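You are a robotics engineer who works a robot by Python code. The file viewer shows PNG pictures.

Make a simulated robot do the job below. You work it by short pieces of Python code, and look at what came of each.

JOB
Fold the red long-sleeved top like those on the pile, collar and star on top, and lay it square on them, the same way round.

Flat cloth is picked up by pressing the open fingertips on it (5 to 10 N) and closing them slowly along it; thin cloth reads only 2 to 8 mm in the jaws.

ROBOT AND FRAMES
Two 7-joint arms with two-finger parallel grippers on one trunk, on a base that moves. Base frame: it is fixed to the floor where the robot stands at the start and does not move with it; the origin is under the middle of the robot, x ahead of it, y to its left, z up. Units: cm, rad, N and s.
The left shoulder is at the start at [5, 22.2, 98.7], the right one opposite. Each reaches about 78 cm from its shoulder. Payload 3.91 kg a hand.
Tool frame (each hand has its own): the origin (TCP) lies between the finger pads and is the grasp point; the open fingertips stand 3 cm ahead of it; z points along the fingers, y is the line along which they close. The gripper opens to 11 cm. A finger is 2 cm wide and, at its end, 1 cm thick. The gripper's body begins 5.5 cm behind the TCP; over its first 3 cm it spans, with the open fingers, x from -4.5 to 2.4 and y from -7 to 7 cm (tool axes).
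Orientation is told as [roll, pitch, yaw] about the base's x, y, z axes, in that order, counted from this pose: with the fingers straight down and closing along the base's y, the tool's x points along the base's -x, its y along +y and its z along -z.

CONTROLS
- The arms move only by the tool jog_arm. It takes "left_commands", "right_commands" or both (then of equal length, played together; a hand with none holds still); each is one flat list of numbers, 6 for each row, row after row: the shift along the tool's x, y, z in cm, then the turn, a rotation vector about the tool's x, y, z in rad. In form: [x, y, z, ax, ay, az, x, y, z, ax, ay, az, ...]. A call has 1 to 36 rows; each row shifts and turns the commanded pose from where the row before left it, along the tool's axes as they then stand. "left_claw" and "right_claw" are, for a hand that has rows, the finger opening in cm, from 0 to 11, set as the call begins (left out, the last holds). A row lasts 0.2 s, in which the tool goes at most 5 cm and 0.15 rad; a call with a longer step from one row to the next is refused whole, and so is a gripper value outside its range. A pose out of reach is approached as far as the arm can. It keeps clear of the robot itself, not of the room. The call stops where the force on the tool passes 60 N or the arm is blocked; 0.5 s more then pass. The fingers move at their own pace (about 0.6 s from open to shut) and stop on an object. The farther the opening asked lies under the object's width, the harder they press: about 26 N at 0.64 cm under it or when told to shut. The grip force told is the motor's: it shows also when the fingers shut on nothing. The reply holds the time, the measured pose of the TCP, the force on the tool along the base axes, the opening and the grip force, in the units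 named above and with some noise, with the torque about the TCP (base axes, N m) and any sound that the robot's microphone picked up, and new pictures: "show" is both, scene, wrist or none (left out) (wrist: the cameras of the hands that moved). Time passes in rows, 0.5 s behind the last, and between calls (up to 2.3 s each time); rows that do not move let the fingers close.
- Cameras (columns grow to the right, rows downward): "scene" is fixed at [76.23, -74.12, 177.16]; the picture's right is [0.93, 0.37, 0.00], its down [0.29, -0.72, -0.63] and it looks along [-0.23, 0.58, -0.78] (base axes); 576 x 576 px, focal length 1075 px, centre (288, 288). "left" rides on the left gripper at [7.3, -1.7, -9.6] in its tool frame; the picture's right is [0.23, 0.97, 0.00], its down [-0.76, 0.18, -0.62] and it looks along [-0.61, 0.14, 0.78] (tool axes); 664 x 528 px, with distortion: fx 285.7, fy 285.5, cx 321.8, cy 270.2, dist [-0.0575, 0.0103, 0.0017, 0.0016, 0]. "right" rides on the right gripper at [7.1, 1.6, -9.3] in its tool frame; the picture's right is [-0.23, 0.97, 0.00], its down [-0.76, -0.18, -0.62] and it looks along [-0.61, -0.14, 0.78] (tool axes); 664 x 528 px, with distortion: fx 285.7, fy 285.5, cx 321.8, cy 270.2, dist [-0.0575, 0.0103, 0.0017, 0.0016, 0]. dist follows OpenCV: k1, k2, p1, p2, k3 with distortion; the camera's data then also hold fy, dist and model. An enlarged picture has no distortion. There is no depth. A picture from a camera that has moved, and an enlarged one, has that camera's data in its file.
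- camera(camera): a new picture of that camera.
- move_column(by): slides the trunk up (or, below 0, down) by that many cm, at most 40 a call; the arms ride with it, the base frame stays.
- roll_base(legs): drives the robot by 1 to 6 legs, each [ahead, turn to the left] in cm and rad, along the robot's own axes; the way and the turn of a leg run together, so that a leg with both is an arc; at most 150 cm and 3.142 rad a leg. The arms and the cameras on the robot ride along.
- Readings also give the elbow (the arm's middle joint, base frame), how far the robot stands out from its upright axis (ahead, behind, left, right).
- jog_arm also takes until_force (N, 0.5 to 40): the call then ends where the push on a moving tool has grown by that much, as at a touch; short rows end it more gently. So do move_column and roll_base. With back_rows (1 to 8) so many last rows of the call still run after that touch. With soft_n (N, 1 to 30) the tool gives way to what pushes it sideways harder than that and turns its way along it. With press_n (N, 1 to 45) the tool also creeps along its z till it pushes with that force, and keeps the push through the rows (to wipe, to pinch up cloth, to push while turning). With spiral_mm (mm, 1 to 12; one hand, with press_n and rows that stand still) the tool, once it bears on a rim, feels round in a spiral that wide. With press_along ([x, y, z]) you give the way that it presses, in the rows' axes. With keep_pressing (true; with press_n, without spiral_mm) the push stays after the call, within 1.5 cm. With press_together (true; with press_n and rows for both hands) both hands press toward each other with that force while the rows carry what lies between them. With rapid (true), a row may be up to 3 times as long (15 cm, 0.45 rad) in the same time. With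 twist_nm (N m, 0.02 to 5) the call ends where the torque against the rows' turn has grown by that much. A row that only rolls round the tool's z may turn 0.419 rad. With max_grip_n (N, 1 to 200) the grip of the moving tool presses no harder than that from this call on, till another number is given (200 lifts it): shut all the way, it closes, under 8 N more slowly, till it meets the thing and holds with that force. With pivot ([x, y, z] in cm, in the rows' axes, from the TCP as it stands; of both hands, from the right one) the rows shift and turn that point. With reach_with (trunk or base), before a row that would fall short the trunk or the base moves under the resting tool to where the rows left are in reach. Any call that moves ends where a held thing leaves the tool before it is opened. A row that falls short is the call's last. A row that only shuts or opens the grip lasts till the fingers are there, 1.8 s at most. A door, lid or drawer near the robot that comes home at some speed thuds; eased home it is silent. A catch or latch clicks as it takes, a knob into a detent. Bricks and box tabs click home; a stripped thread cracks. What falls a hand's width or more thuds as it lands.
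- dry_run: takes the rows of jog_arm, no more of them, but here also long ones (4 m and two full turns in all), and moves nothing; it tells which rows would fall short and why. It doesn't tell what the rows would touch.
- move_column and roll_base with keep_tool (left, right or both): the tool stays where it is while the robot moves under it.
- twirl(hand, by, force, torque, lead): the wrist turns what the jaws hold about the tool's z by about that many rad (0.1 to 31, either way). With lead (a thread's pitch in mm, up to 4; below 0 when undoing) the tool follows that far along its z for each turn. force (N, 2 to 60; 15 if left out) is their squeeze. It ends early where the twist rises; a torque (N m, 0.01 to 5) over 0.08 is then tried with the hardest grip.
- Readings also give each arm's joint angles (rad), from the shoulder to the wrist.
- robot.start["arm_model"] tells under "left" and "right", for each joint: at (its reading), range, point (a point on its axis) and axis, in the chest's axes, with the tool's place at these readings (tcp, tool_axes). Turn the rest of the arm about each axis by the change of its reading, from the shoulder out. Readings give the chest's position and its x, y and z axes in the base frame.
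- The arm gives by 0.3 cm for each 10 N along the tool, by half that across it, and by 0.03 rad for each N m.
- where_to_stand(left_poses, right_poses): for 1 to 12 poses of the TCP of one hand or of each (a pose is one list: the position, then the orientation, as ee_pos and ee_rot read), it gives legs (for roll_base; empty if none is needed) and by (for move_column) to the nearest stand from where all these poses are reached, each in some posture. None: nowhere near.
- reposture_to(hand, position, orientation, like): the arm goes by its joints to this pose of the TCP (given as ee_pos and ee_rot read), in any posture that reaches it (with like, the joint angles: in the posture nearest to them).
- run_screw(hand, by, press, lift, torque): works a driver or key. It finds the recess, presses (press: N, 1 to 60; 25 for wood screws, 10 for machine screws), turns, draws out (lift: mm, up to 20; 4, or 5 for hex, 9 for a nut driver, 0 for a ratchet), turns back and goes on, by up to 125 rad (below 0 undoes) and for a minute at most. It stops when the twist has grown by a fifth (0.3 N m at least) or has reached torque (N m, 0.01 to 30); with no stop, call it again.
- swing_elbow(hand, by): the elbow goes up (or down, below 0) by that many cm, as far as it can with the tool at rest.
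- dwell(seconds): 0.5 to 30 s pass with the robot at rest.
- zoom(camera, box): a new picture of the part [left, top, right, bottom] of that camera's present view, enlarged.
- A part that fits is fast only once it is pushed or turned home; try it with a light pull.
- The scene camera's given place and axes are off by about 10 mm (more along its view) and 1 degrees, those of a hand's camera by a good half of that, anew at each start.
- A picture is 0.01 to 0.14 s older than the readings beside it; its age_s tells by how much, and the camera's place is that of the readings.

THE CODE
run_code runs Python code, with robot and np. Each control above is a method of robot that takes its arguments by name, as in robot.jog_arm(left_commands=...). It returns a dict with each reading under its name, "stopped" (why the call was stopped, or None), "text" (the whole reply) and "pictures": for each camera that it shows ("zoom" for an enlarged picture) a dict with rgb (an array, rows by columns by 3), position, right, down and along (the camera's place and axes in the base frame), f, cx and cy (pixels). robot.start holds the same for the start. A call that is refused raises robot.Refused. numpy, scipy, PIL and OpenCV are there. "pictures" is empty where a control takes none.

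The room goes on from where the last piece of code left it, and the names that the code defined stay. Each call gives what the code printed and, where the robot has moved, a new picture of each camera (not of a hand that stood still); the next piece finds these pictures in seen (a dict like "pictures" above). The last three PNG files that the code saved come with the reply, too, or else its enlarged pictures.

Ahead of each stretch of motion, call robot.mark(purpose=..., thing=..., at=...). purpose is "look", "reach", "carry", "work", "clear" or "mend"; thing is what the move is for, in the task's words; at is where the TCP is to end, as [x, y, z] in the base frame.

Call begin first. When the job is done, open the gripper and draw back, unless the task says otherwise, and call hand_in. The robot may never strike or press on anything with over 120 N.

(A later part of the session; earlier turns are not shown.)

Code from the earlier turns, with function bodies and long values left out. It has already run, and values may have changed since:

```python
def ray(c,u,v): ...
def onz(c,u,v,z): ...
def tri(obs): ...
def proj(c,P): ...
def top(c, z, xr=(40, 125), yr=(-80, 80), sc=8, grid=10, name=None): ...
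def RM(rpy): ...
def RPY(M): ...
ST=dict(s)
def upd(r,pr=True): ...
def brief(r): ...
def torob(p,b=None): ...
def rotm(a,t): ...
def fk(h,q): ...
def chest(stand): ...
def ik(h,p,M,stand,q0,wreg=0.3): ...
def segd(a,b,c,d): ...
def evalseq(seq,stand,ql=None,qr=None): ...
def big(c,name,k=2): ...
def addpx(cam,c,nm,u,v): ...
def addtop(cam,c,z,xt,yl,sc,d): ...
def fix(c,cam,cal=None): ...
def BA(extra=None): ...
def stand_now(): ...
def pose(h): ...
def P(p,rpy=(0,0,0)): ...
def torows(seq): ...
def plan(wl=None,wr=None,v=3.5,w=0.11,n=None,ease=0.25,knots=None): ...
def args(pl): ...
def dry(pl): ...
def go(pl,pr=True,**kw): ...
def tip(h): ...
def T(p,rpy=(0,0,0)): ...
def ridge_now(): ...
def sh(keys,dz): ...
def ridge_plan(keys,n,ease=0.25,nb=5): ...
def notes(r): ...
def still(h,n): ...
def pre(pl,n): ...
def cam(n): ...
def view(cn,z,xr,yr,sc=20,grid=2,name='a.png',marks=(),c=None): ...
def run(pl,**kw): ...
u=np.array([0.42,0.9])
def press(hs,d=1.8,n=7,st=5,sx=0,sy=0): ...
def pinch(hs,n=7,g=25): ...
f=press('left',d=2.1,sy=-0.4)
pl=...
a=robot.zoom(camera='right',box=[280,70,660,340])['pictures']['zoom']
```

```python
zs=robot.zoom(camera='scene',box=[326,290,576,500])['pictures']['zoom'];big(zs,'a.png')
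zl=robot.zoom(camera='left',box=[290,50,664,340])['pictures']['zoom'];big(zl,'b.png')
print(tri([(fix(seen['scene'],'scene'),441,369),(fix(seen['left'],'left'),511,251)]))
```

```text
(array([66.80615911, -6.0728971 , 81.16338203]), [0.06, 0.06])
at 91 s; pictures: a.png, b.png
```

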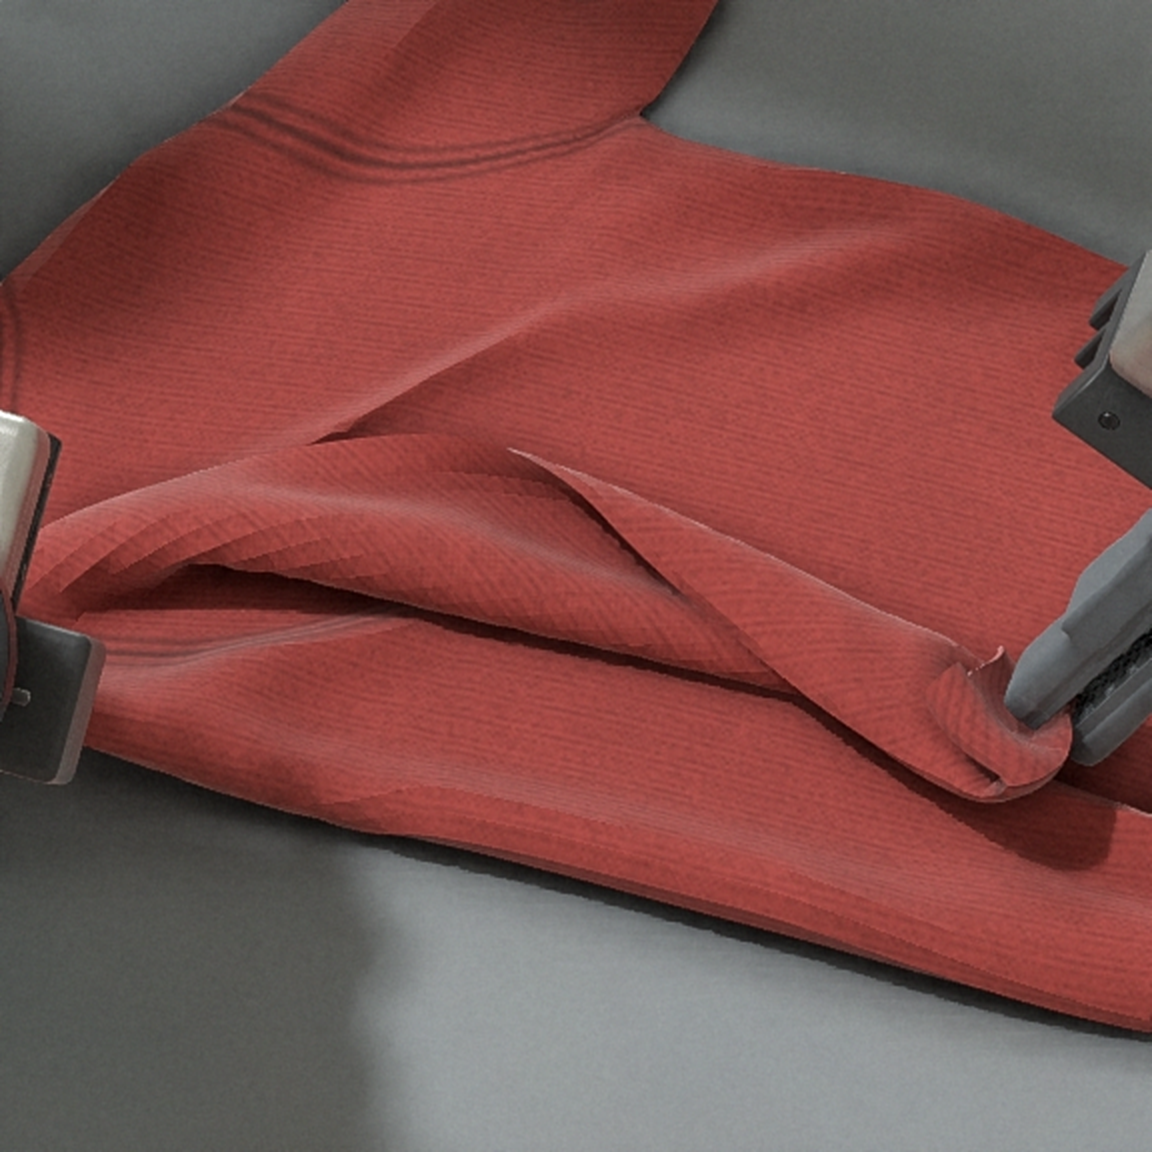

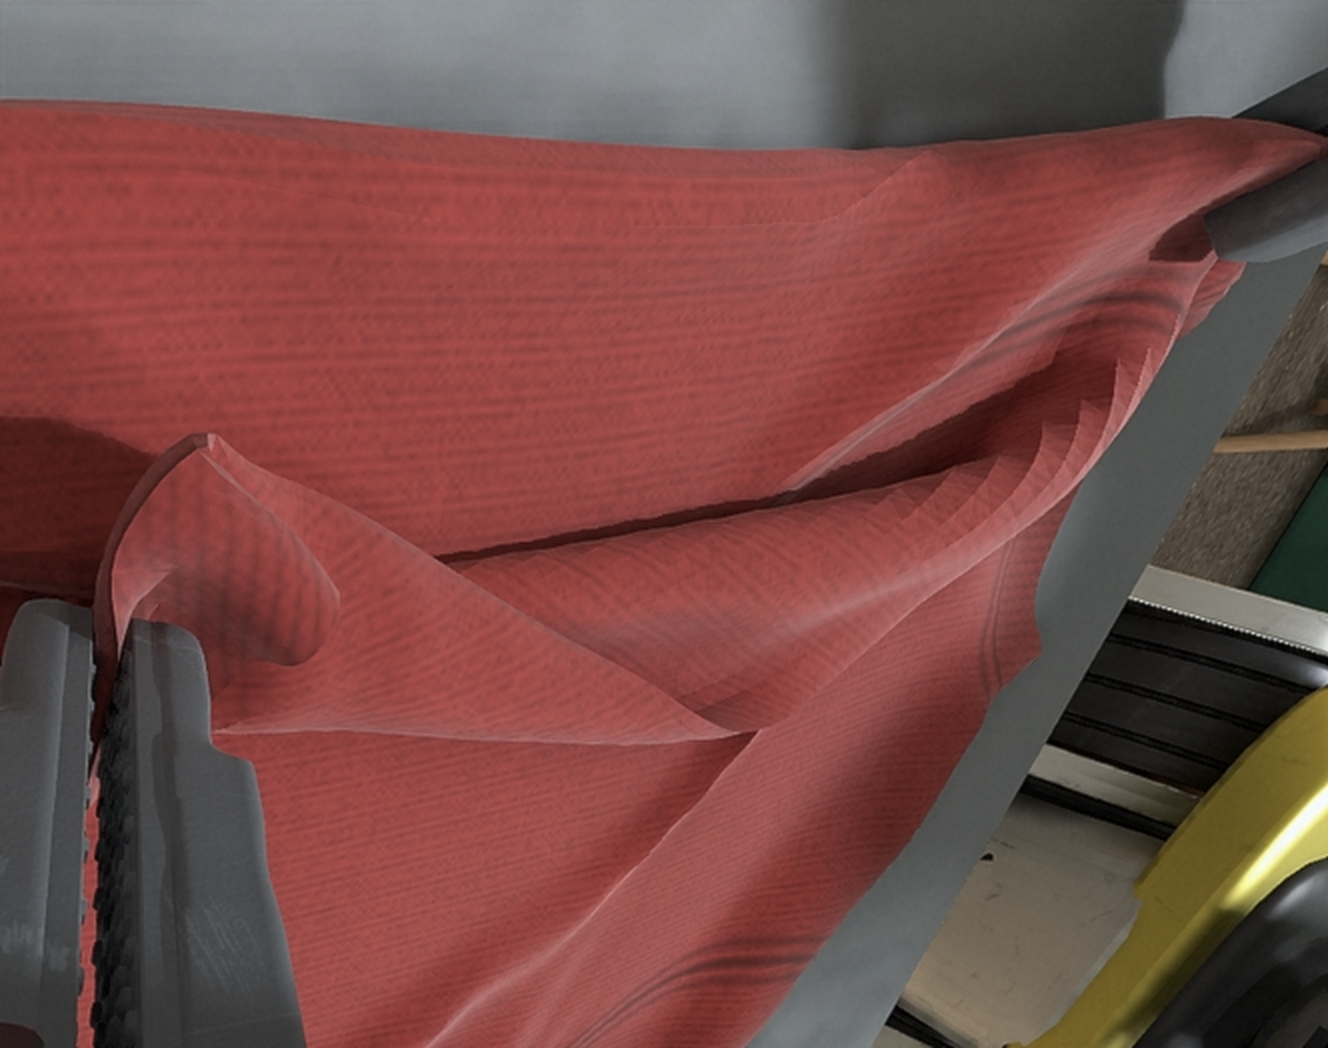

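```python
robot.mark(purpose='work',thing='first sleeve (draw it flat along the back)',at=[84,-8.5,83])
pl=plan([T([82,-10.5,82.5],[0.2,0.3,1.45]),T([83.8,-10.3,81.5],[0.12,0.33,1.45]),T([84,-9.3,80.3],[0.12,0.33,1.45])],v=1.2)
r=run(pl)
zs=robot.zoom(camera='scene',box=[326,290,576,500])['pictures']['zoom'];big(zs,'a.png')
```

```text
left [84.49 -8.42 83.13] [0.122 0.326 1.45 ] F [-0.2, -2.5, 1.6] gap 0.38 gf 9.4 q [ 1.54  0.04 -1.76  0.84 -1.16  1.23 -0.72] el [72.1, 21.3, 105.4]
right [ 55.88 -17.3   82.16] [0.55  0.    0.054] F [-1.1, -0.4, 0.2] gap 0.36 gf 26.2 q [ 1.69  1.29 -2.03  2.2  -1.22  1.01 -2.77] el [33.5, -42.39, 107.1]
base [32.97, 10.48, -0.274] chest [32.71, 10.12, 106.81] t 92.9
[]
at 93 s; pictures: scene, left, a.png
```

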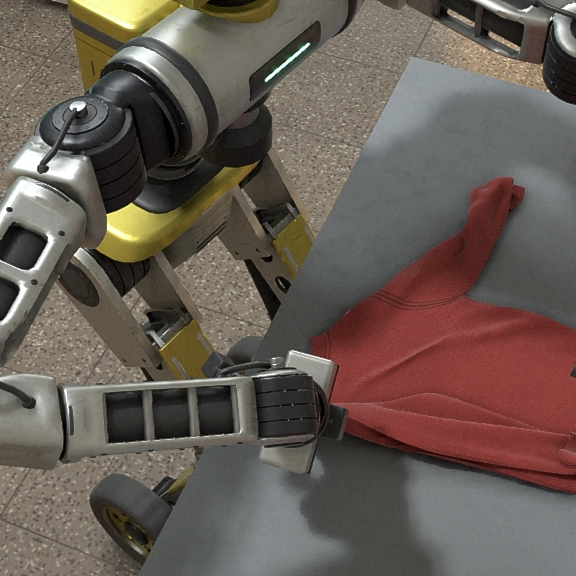

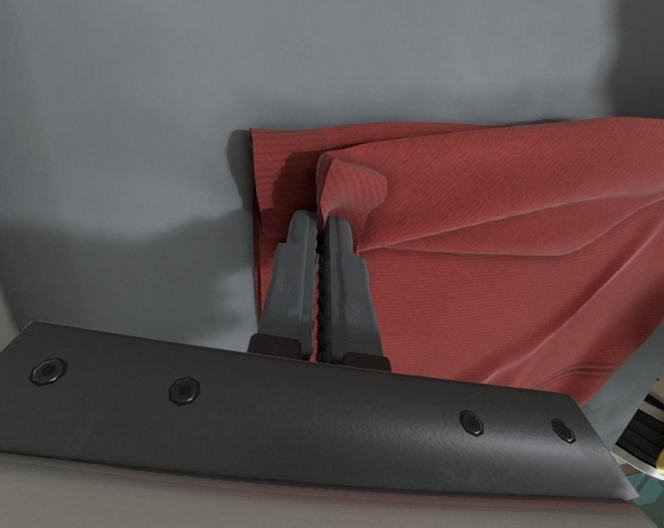

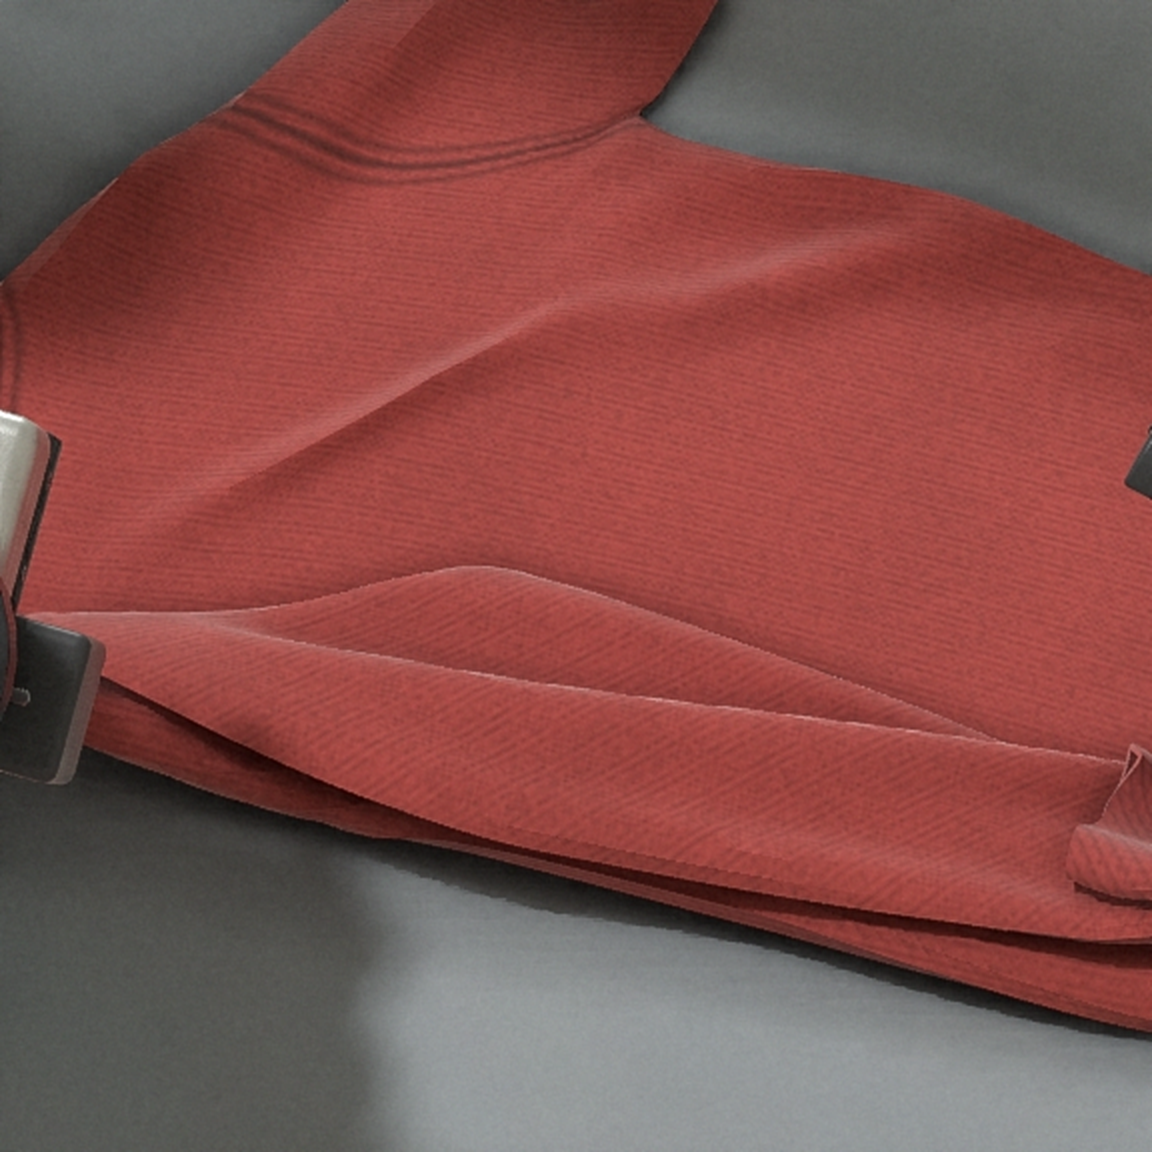

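```python
r=run(plan([T([83.7,-7.2,80.0],[0.12,0.3,1.47])],n=4),pr=False)
robot.mark(purpose='reach',thing='second sleeve',at=[65.3,24,84])
pl=pre(plan([T([83.3,-6.5,85],[0.1,0.27,1.47]),T([76,8,92],[0,0.1,1.48]),T([66,22.5,87],[0,0,1.5]),T([65.3,24.2,82],[0,0,1.5])],ease=0.2),3)
r=run(pl,left_claw=6)
view('left',79,(56,76),(10,36),sc=30,grid=2,name='a.png',marks=[(65.3+3.5*k,24.2) for k in(-1,1)])
cs=view('scene',79.3,(46,86),(-22,28),sc=22,grid=5,name='b.png')
```

```text
[]
left [65.24 24.16 85.08] [-0.002  0.     1.505] F [-0.5, -0.2, 1.7] gap 5.97 gf 0.0 q [ 2.    1.15 -2.15  2.49 -1.62  1.32 -0.06] el [63.3, 52.1, 111.3]
right [ 55.87 -17.31  82.17] [0.55  0.    0.054] F [-1.7, -0.6, 0.3] gap 0.37 gf 26.2 q [ 1.69  1.29 -2.02  2.2  -1.22  1.02 -2.77] el [33.4, -42.4, 106.9]
base [32.97, 10.48, -0.274] chest [32.71, 10.11, 106.61] t 99.1
[]
at 99 s; pictures: scene, left, a.png, b.png
```

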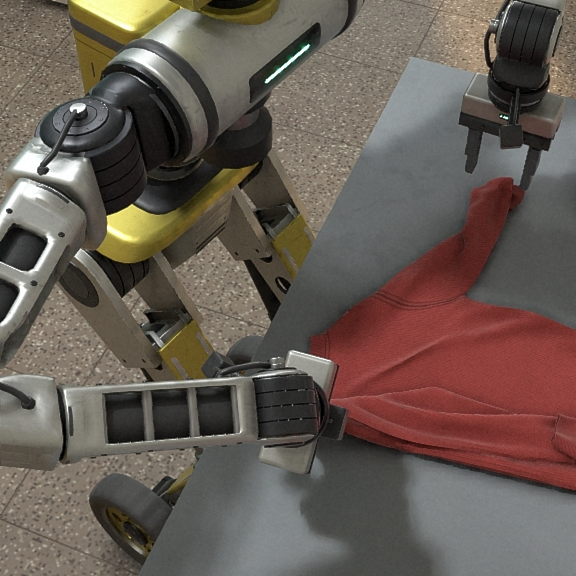

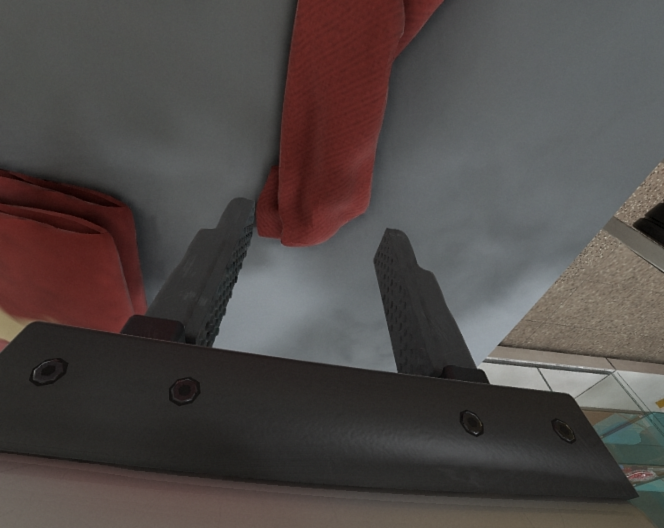

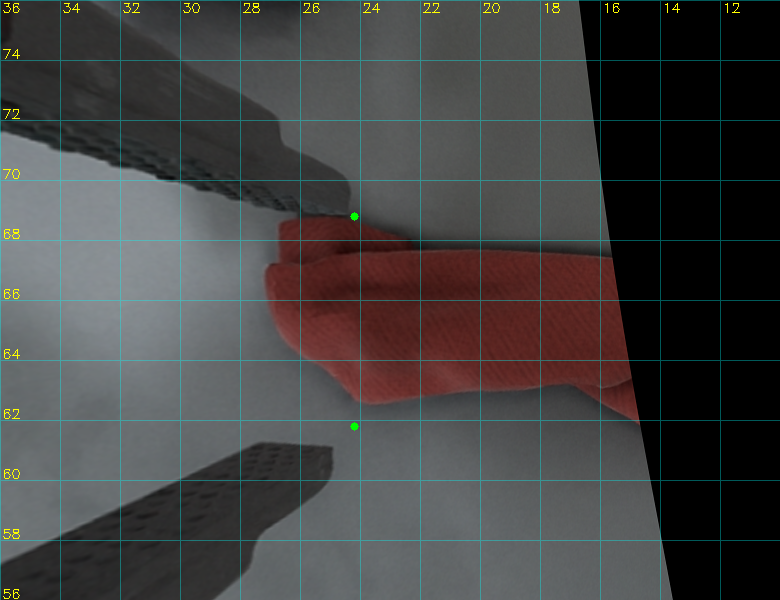

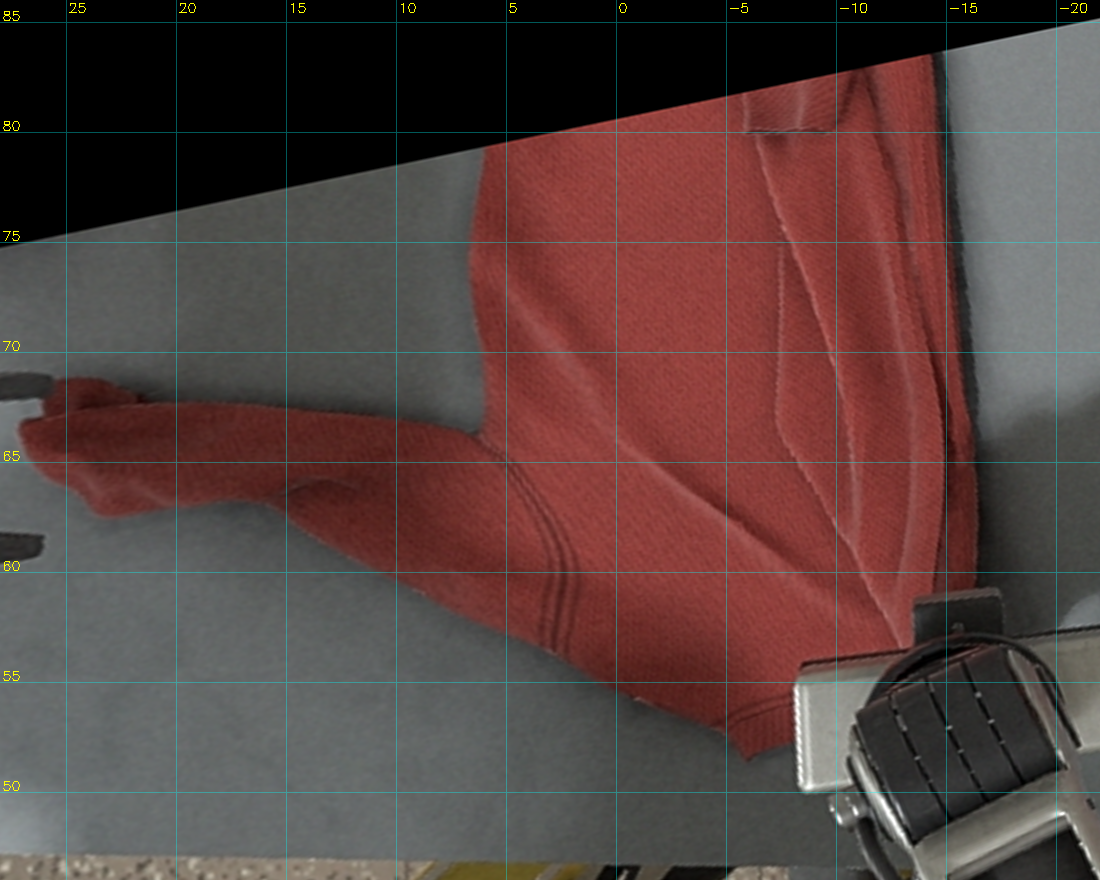

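```python
robot.mark(purpose='reach',thing='second sleeve',at=[65.7,24.2,81.2])
r=run(plan([T([65.7,24.2,79.0],[0,0,1.5])],n=4),pr=False)
f=press('left',d=0.5,st=4,n=6)
if f>4: pinch(['left'],n=6);a=robot.zoom(camera='left',box=[180,60,460,300])
```

```text
[]
left pressed [65.67, 24.26, 81.35] [0.3, -0.3, 2.7] None
left more [65.68, 24.24, 81.27] [0.5, 0.5, 5.2]
left [65.73 24.18 81.28] [ 0.    -0.003  1.499] F [-1.2, -0.2, 5.1] gap 0.72 gf 14.2 q [ 1.83  1.13 -2.15  2.44 -1.77  1.27 -0.05] el [64.3, 51.5, 109.3]
right [ 55.85 -17.31  82.17] [0.55  0.    0.054] F [-1.8, -1.3, -0.2] gap 0.36 gf 25.6 q [ 1.69  1.29 -2.02  2.2  -1.22  1.01 -2.77] el [33.4, -42.4, 107.1]
base [32.97, 10.48, -0.274] chest [32.68, 10.11, 106.75] t 106.0
at 106 s; pictures: scene, left, 144_zoom.png
```

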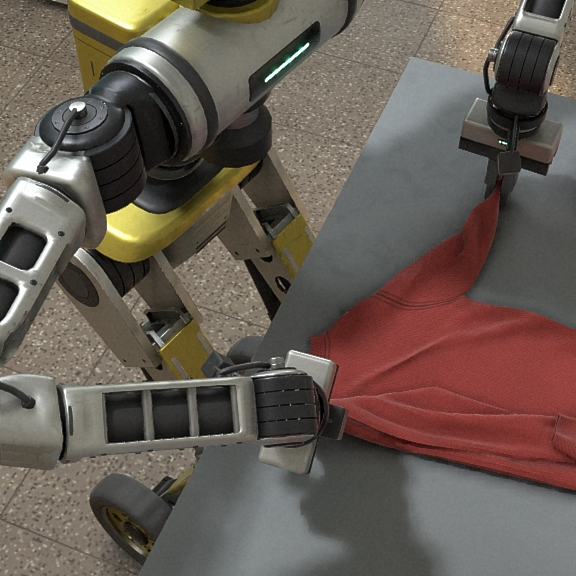

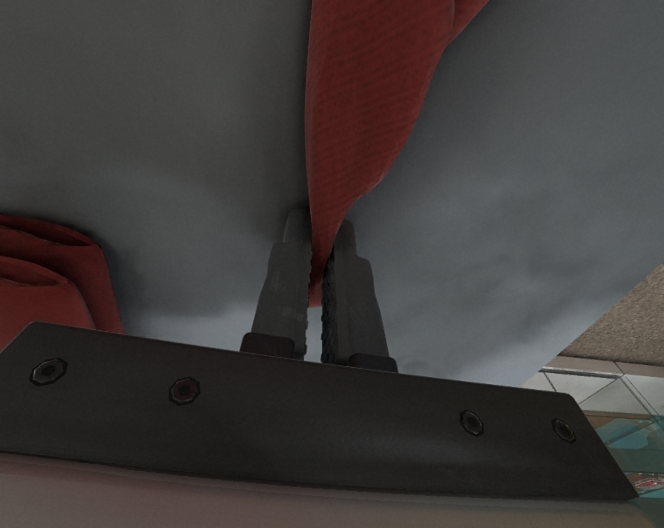

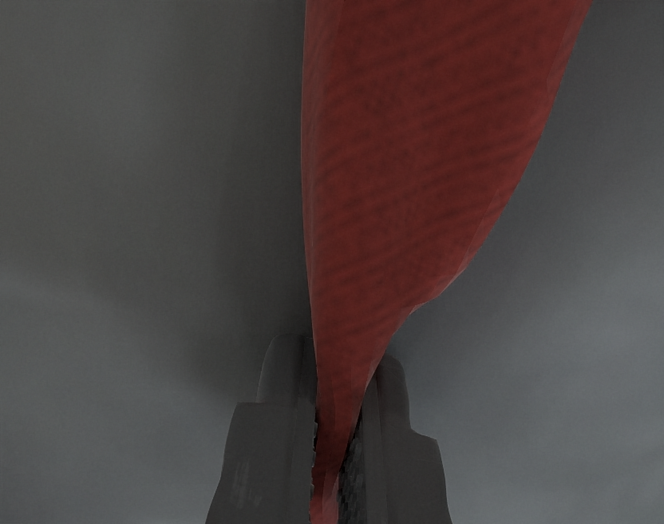

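```python
robot.mark(purpose='work',thing='second side of the top (fold it over)',at=[75.5,-14.5,90])
pl=plan([T([68.5,22.3,85.5],[0,0,1.35]),T([72,15.5,94],[0,0,1.0]),T([74.5,3.5,98.3],[0,0,0.55]),T([75.7,-8,95.3],[-0.12,-0.08,0.22]),T([76.3,-15.5,87.5],[-0.25,-0.15,0.08])],v=2.8,ease=0.18)
r=run(pl)
cs=view('scene',79.3,(46,86),(-22,18),sc=24,grid=5,name='a.png')
a=robot.zoom(camera='right',box=[280,70,660,340])['pictures']['zoom'];big(a,'b.png')
```

```text
left [ 75.68 -14.78  90.17] [-0.248 -0.148  0.075] F [-0.5, 0.9, 1.5] gap 0.67 gf 12.5 q [ 1.76 -0.07 -1.78  1.25 -1.49  1.19 -1.48] el [70.4, 18.2, 112.0]
right [ 55.87 -17.3   82.17] [0.55  0.    0.054] F [-1.3, -0.4, 0.1] gap 0.36 gf 25.6 q [ 1.69  1.29 -2.02  2.2  -1.22  1.01 -2.77] el [33.4, -42.4, 107.1]
base [32.97, 10.48, -0.274] chest [32.71, 10.12, 106.75] t 111.3
[]
at 111 s; pictures: scene, left, a.png, b.png
```

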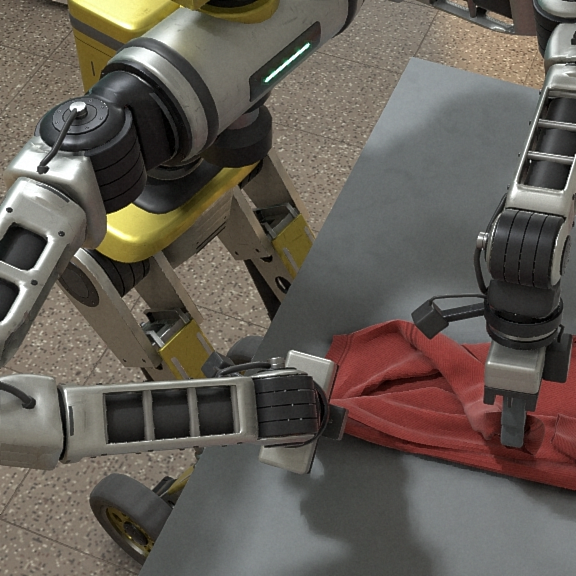

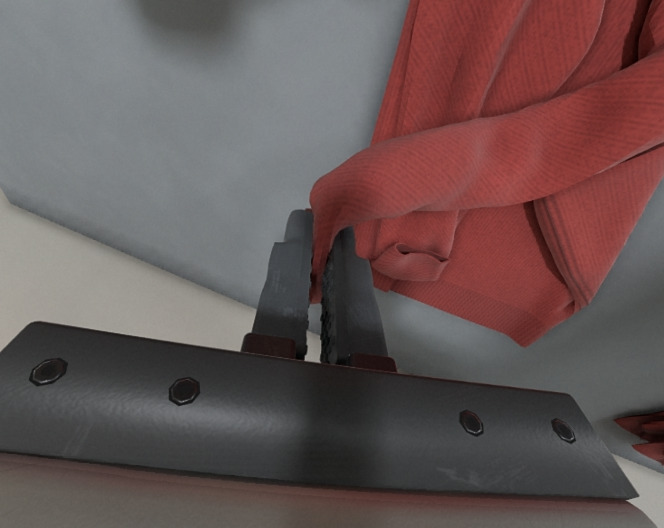

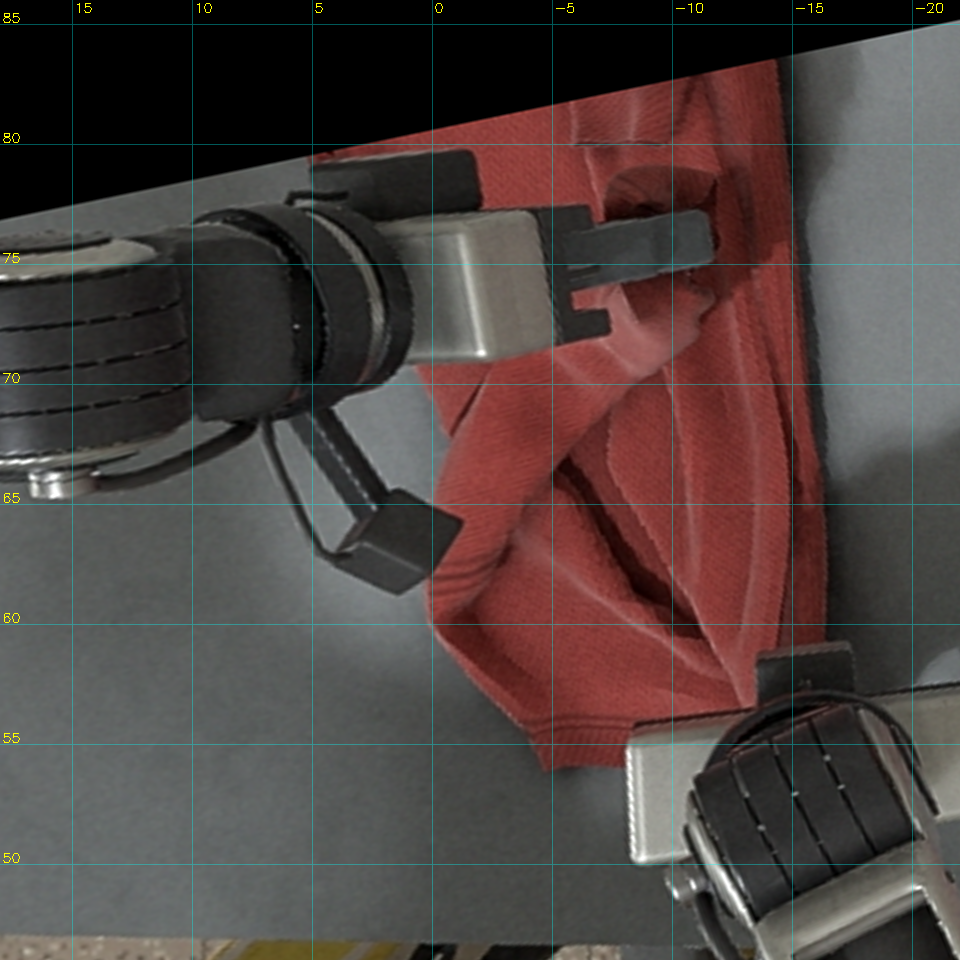

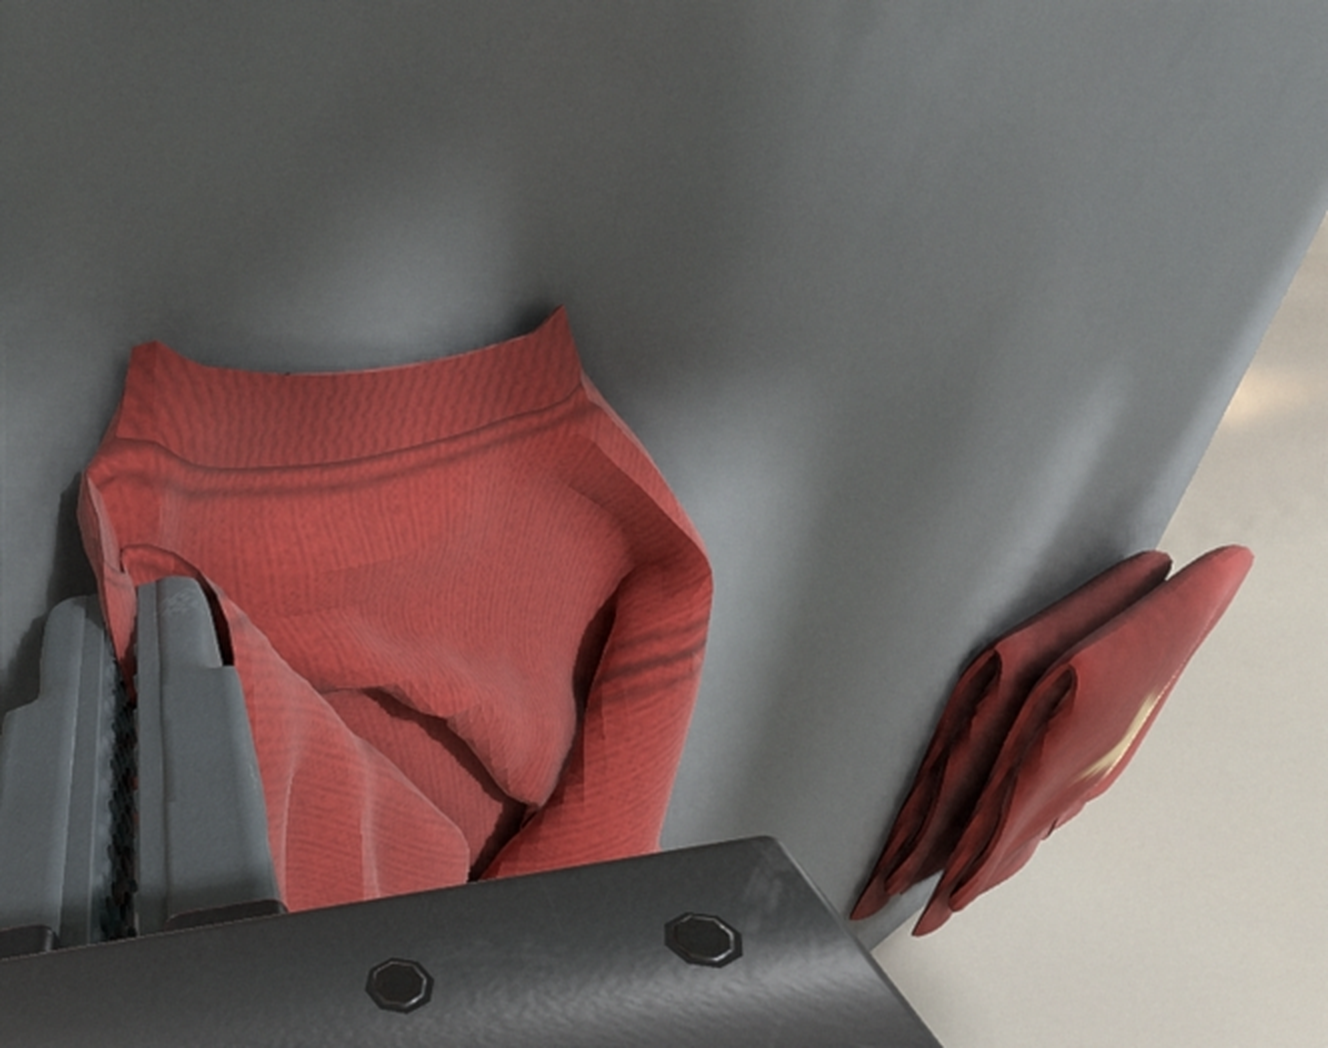

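```python
robot.mark(purpose='mend',thing='second sleeve (spread that side again)',at=[68.5,24,82.5])
pl=plan([T([72,-6,95],[-0.1,-0.05,0.3]),T([65.5,7,96.5],[0,0,0.8]),T([61.5,17,91],[0,0.12,1.25]),T([63.5,22.5,84.5],[0,0.1,1.4]),T([68.5,24,79.5],[0,0,1.3])],v=3.0,ease=0.18)
r=run(pl)
cs=view('scene',79,(46,86),(-22,28),sc=22,grid=5,name='a.png')
a=robot.zoom(camera='right',box=[280,70,660,340])['pictures']['zoom'];big(a,'b.png')
```

```text
NOT RUN left hand would fall short: row 17, 18 (row 17: joint 4 at its end (1 is at the shoulder); short by 1.3 cm and 0.035 rad; another posture of the arm reaches the last pose; with reach_with the robot looks for a place from which the rows are in reach)
at 111 s; pictures: scene, a.png, b.png
```

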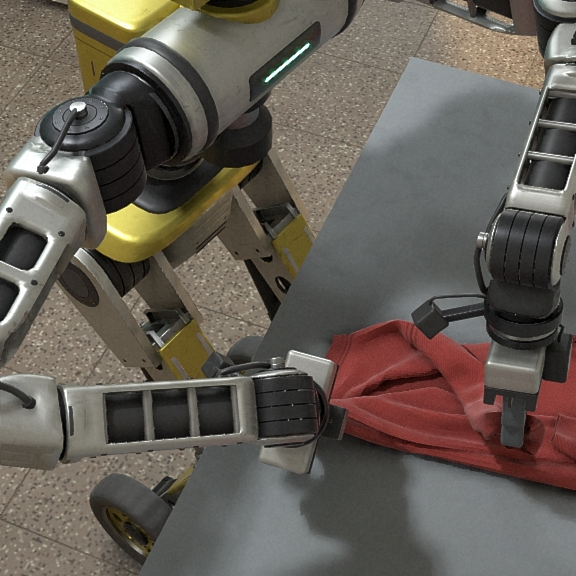

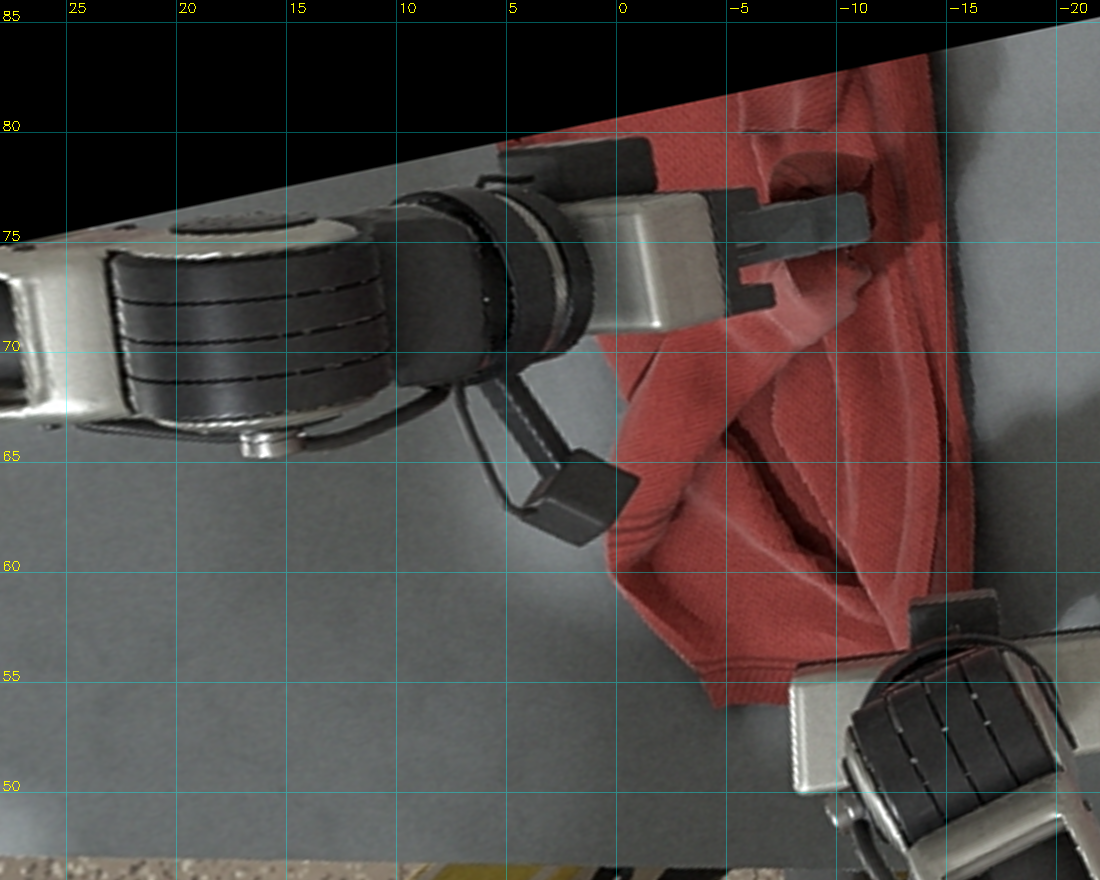

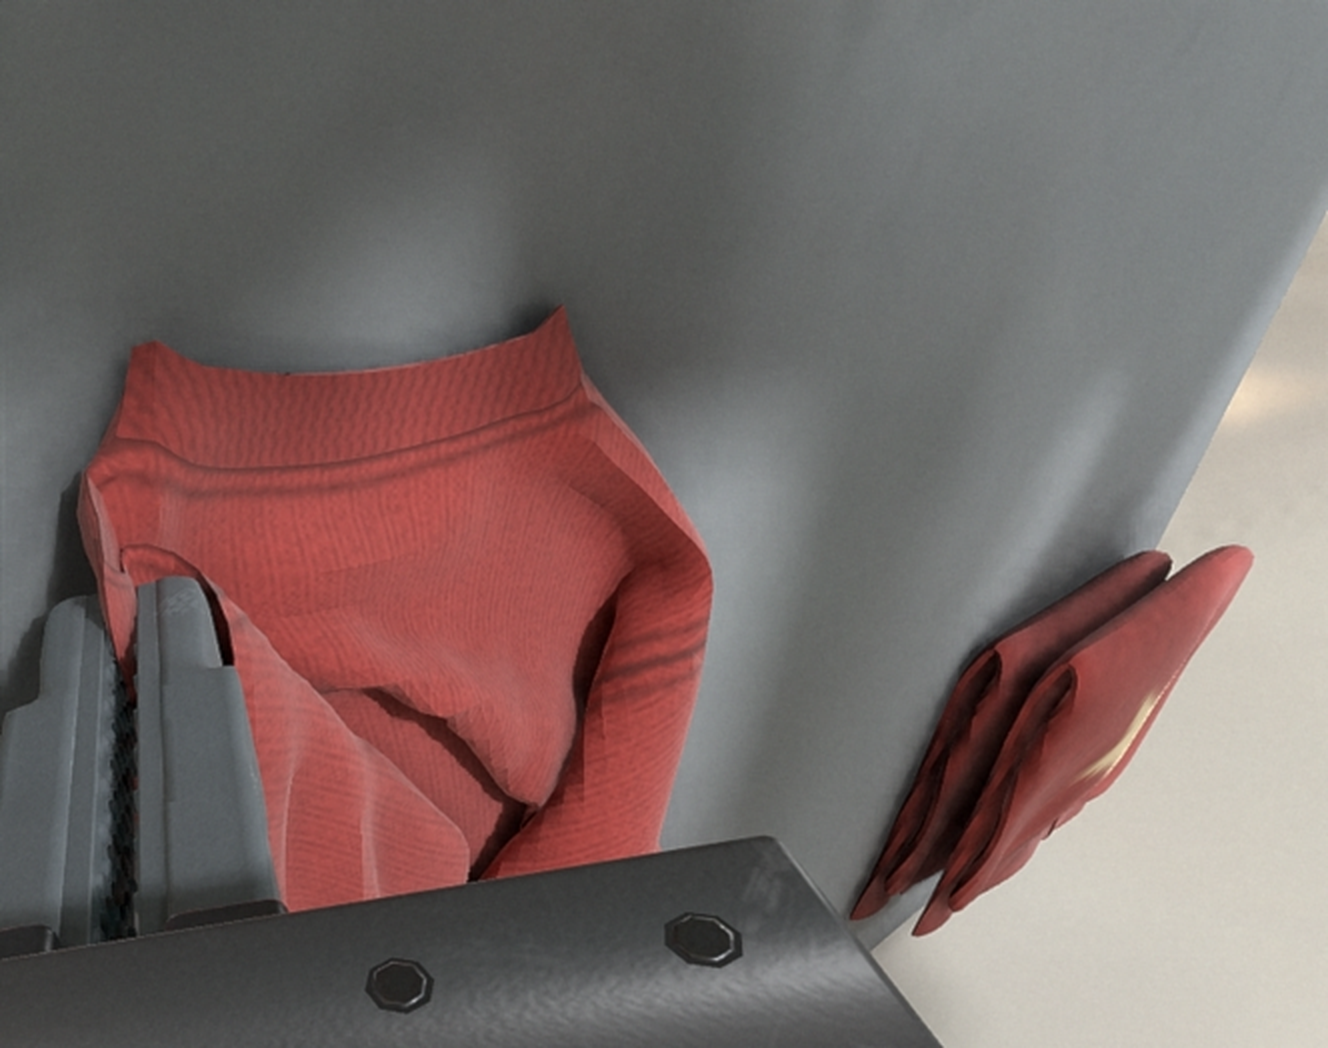

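```python
pl=plan([T([72,-6,95],[-0.1,-0.05,0.3]),T([65.5,7,96.5],[0.05,0,0.8]),T([61.5,17,91],[0.22,0.0,1.25]),T([63.5,22.5,84.5],[0.2,0.0,1.4]),T([68.5,24,79.5],[0,0,1.3])],v=3.0,ease=0.18)
r=run(pl)
if r:
    cs=view('scene',79,(46,86),(-22,28),sc=22,grid=5,name='a.png')
    a=robot.zoom(camera='right',box=[280,70,660,340])['pictures']['zoom'];big(a,'b.png')
```

```text
left [68.46 23.95 82.35] [-0.003 -0.002  1.3  ] F [-0.4, 0.9, 3.3] gap 0.65 gf 11.6 q [ 1.88  1.11 -2.14  2.36 -1.69  1.27 -0.34] el [64.5, 51.2, 110.1]
right [ 55.88 -17.3   82.16] [0.55  0.    0.054] F [-1.8, 0.3, 0.1] gap 0.36 gf 25.7 q [ 1.69  1.29 -2.02  2.2  -1.22  1.01 -2.77] el [33.4, -42.4, 107.1]
base [32.97, 10.48, -0.274] chest [32.71, 10.12, 106.76] t 116.5
[]
at 117 s; pictures: scene, left, a.png, b.png
```

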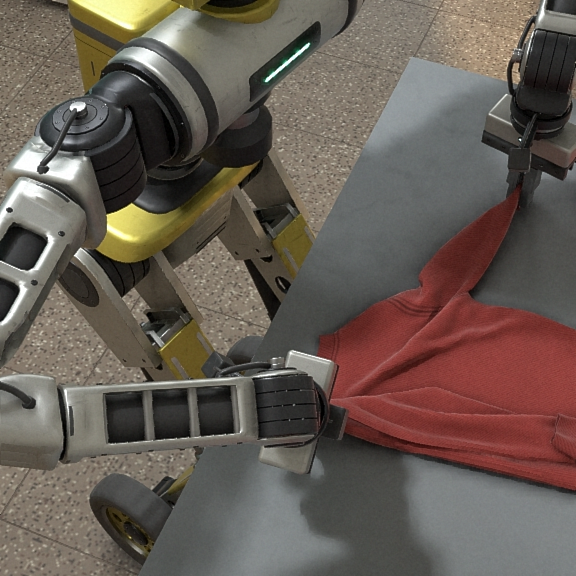

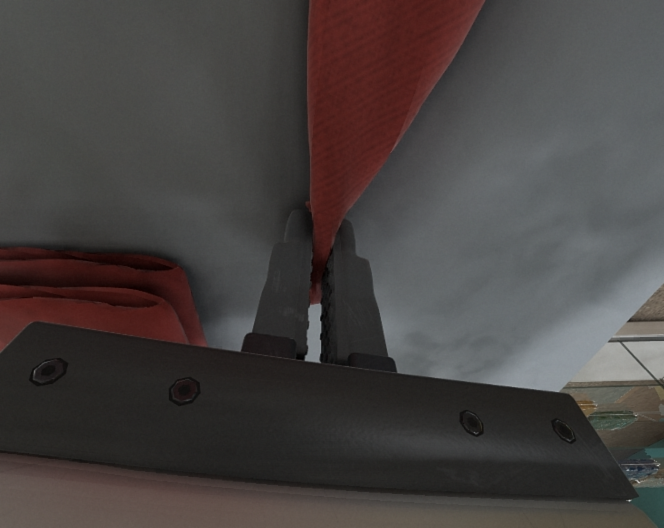

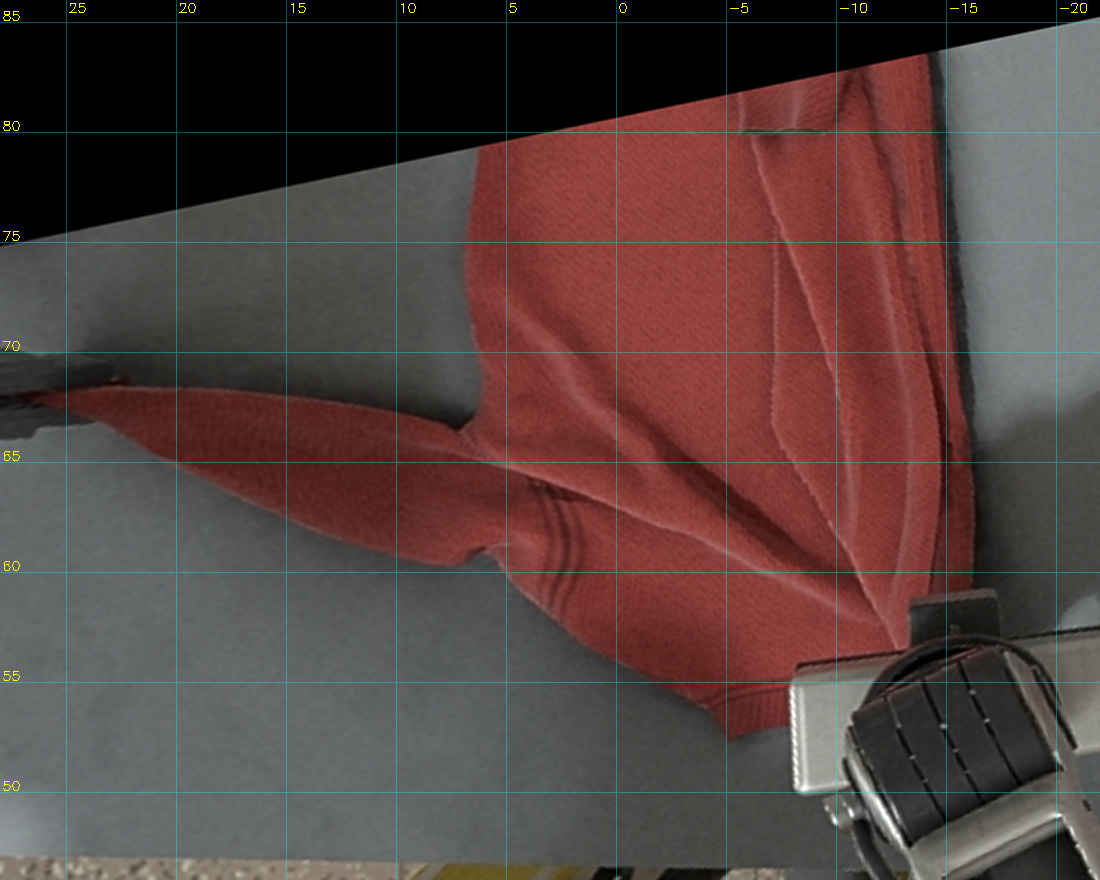

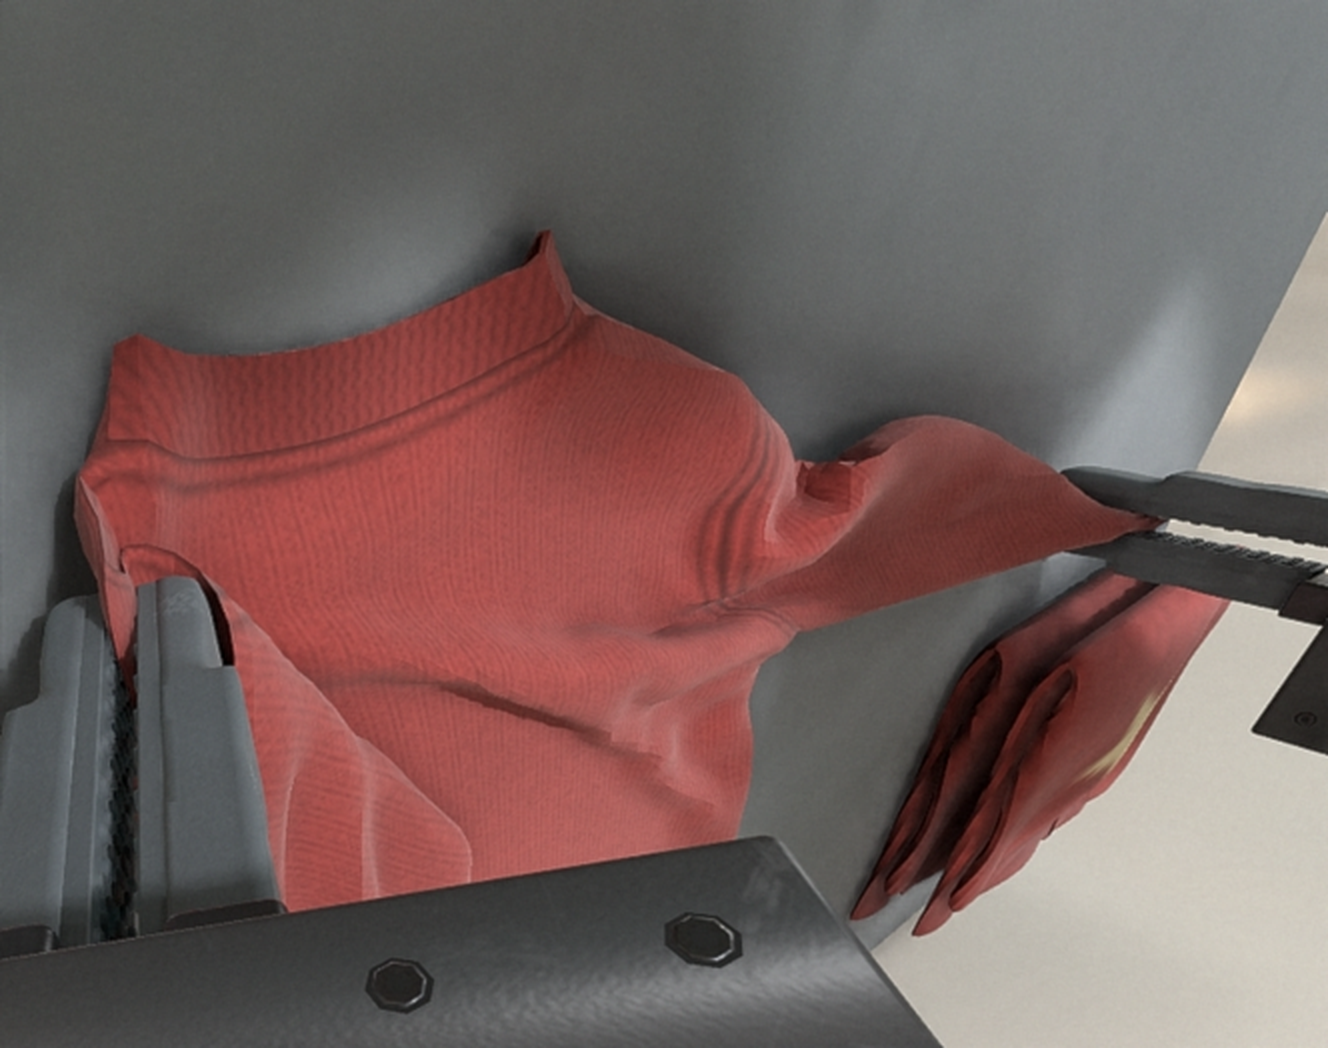

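```python
zs=robot.zoom(camera='scene',box=[310,240,480,410])['pictures']['zoom'];big(zs,'a.png')
zr=robot.zoom(camera='right',box=[420,120,570,240])['pictures']['zoom'];big(zr,'b.png')
```

```text
at 117 s; pictures: a.png, b.png
```

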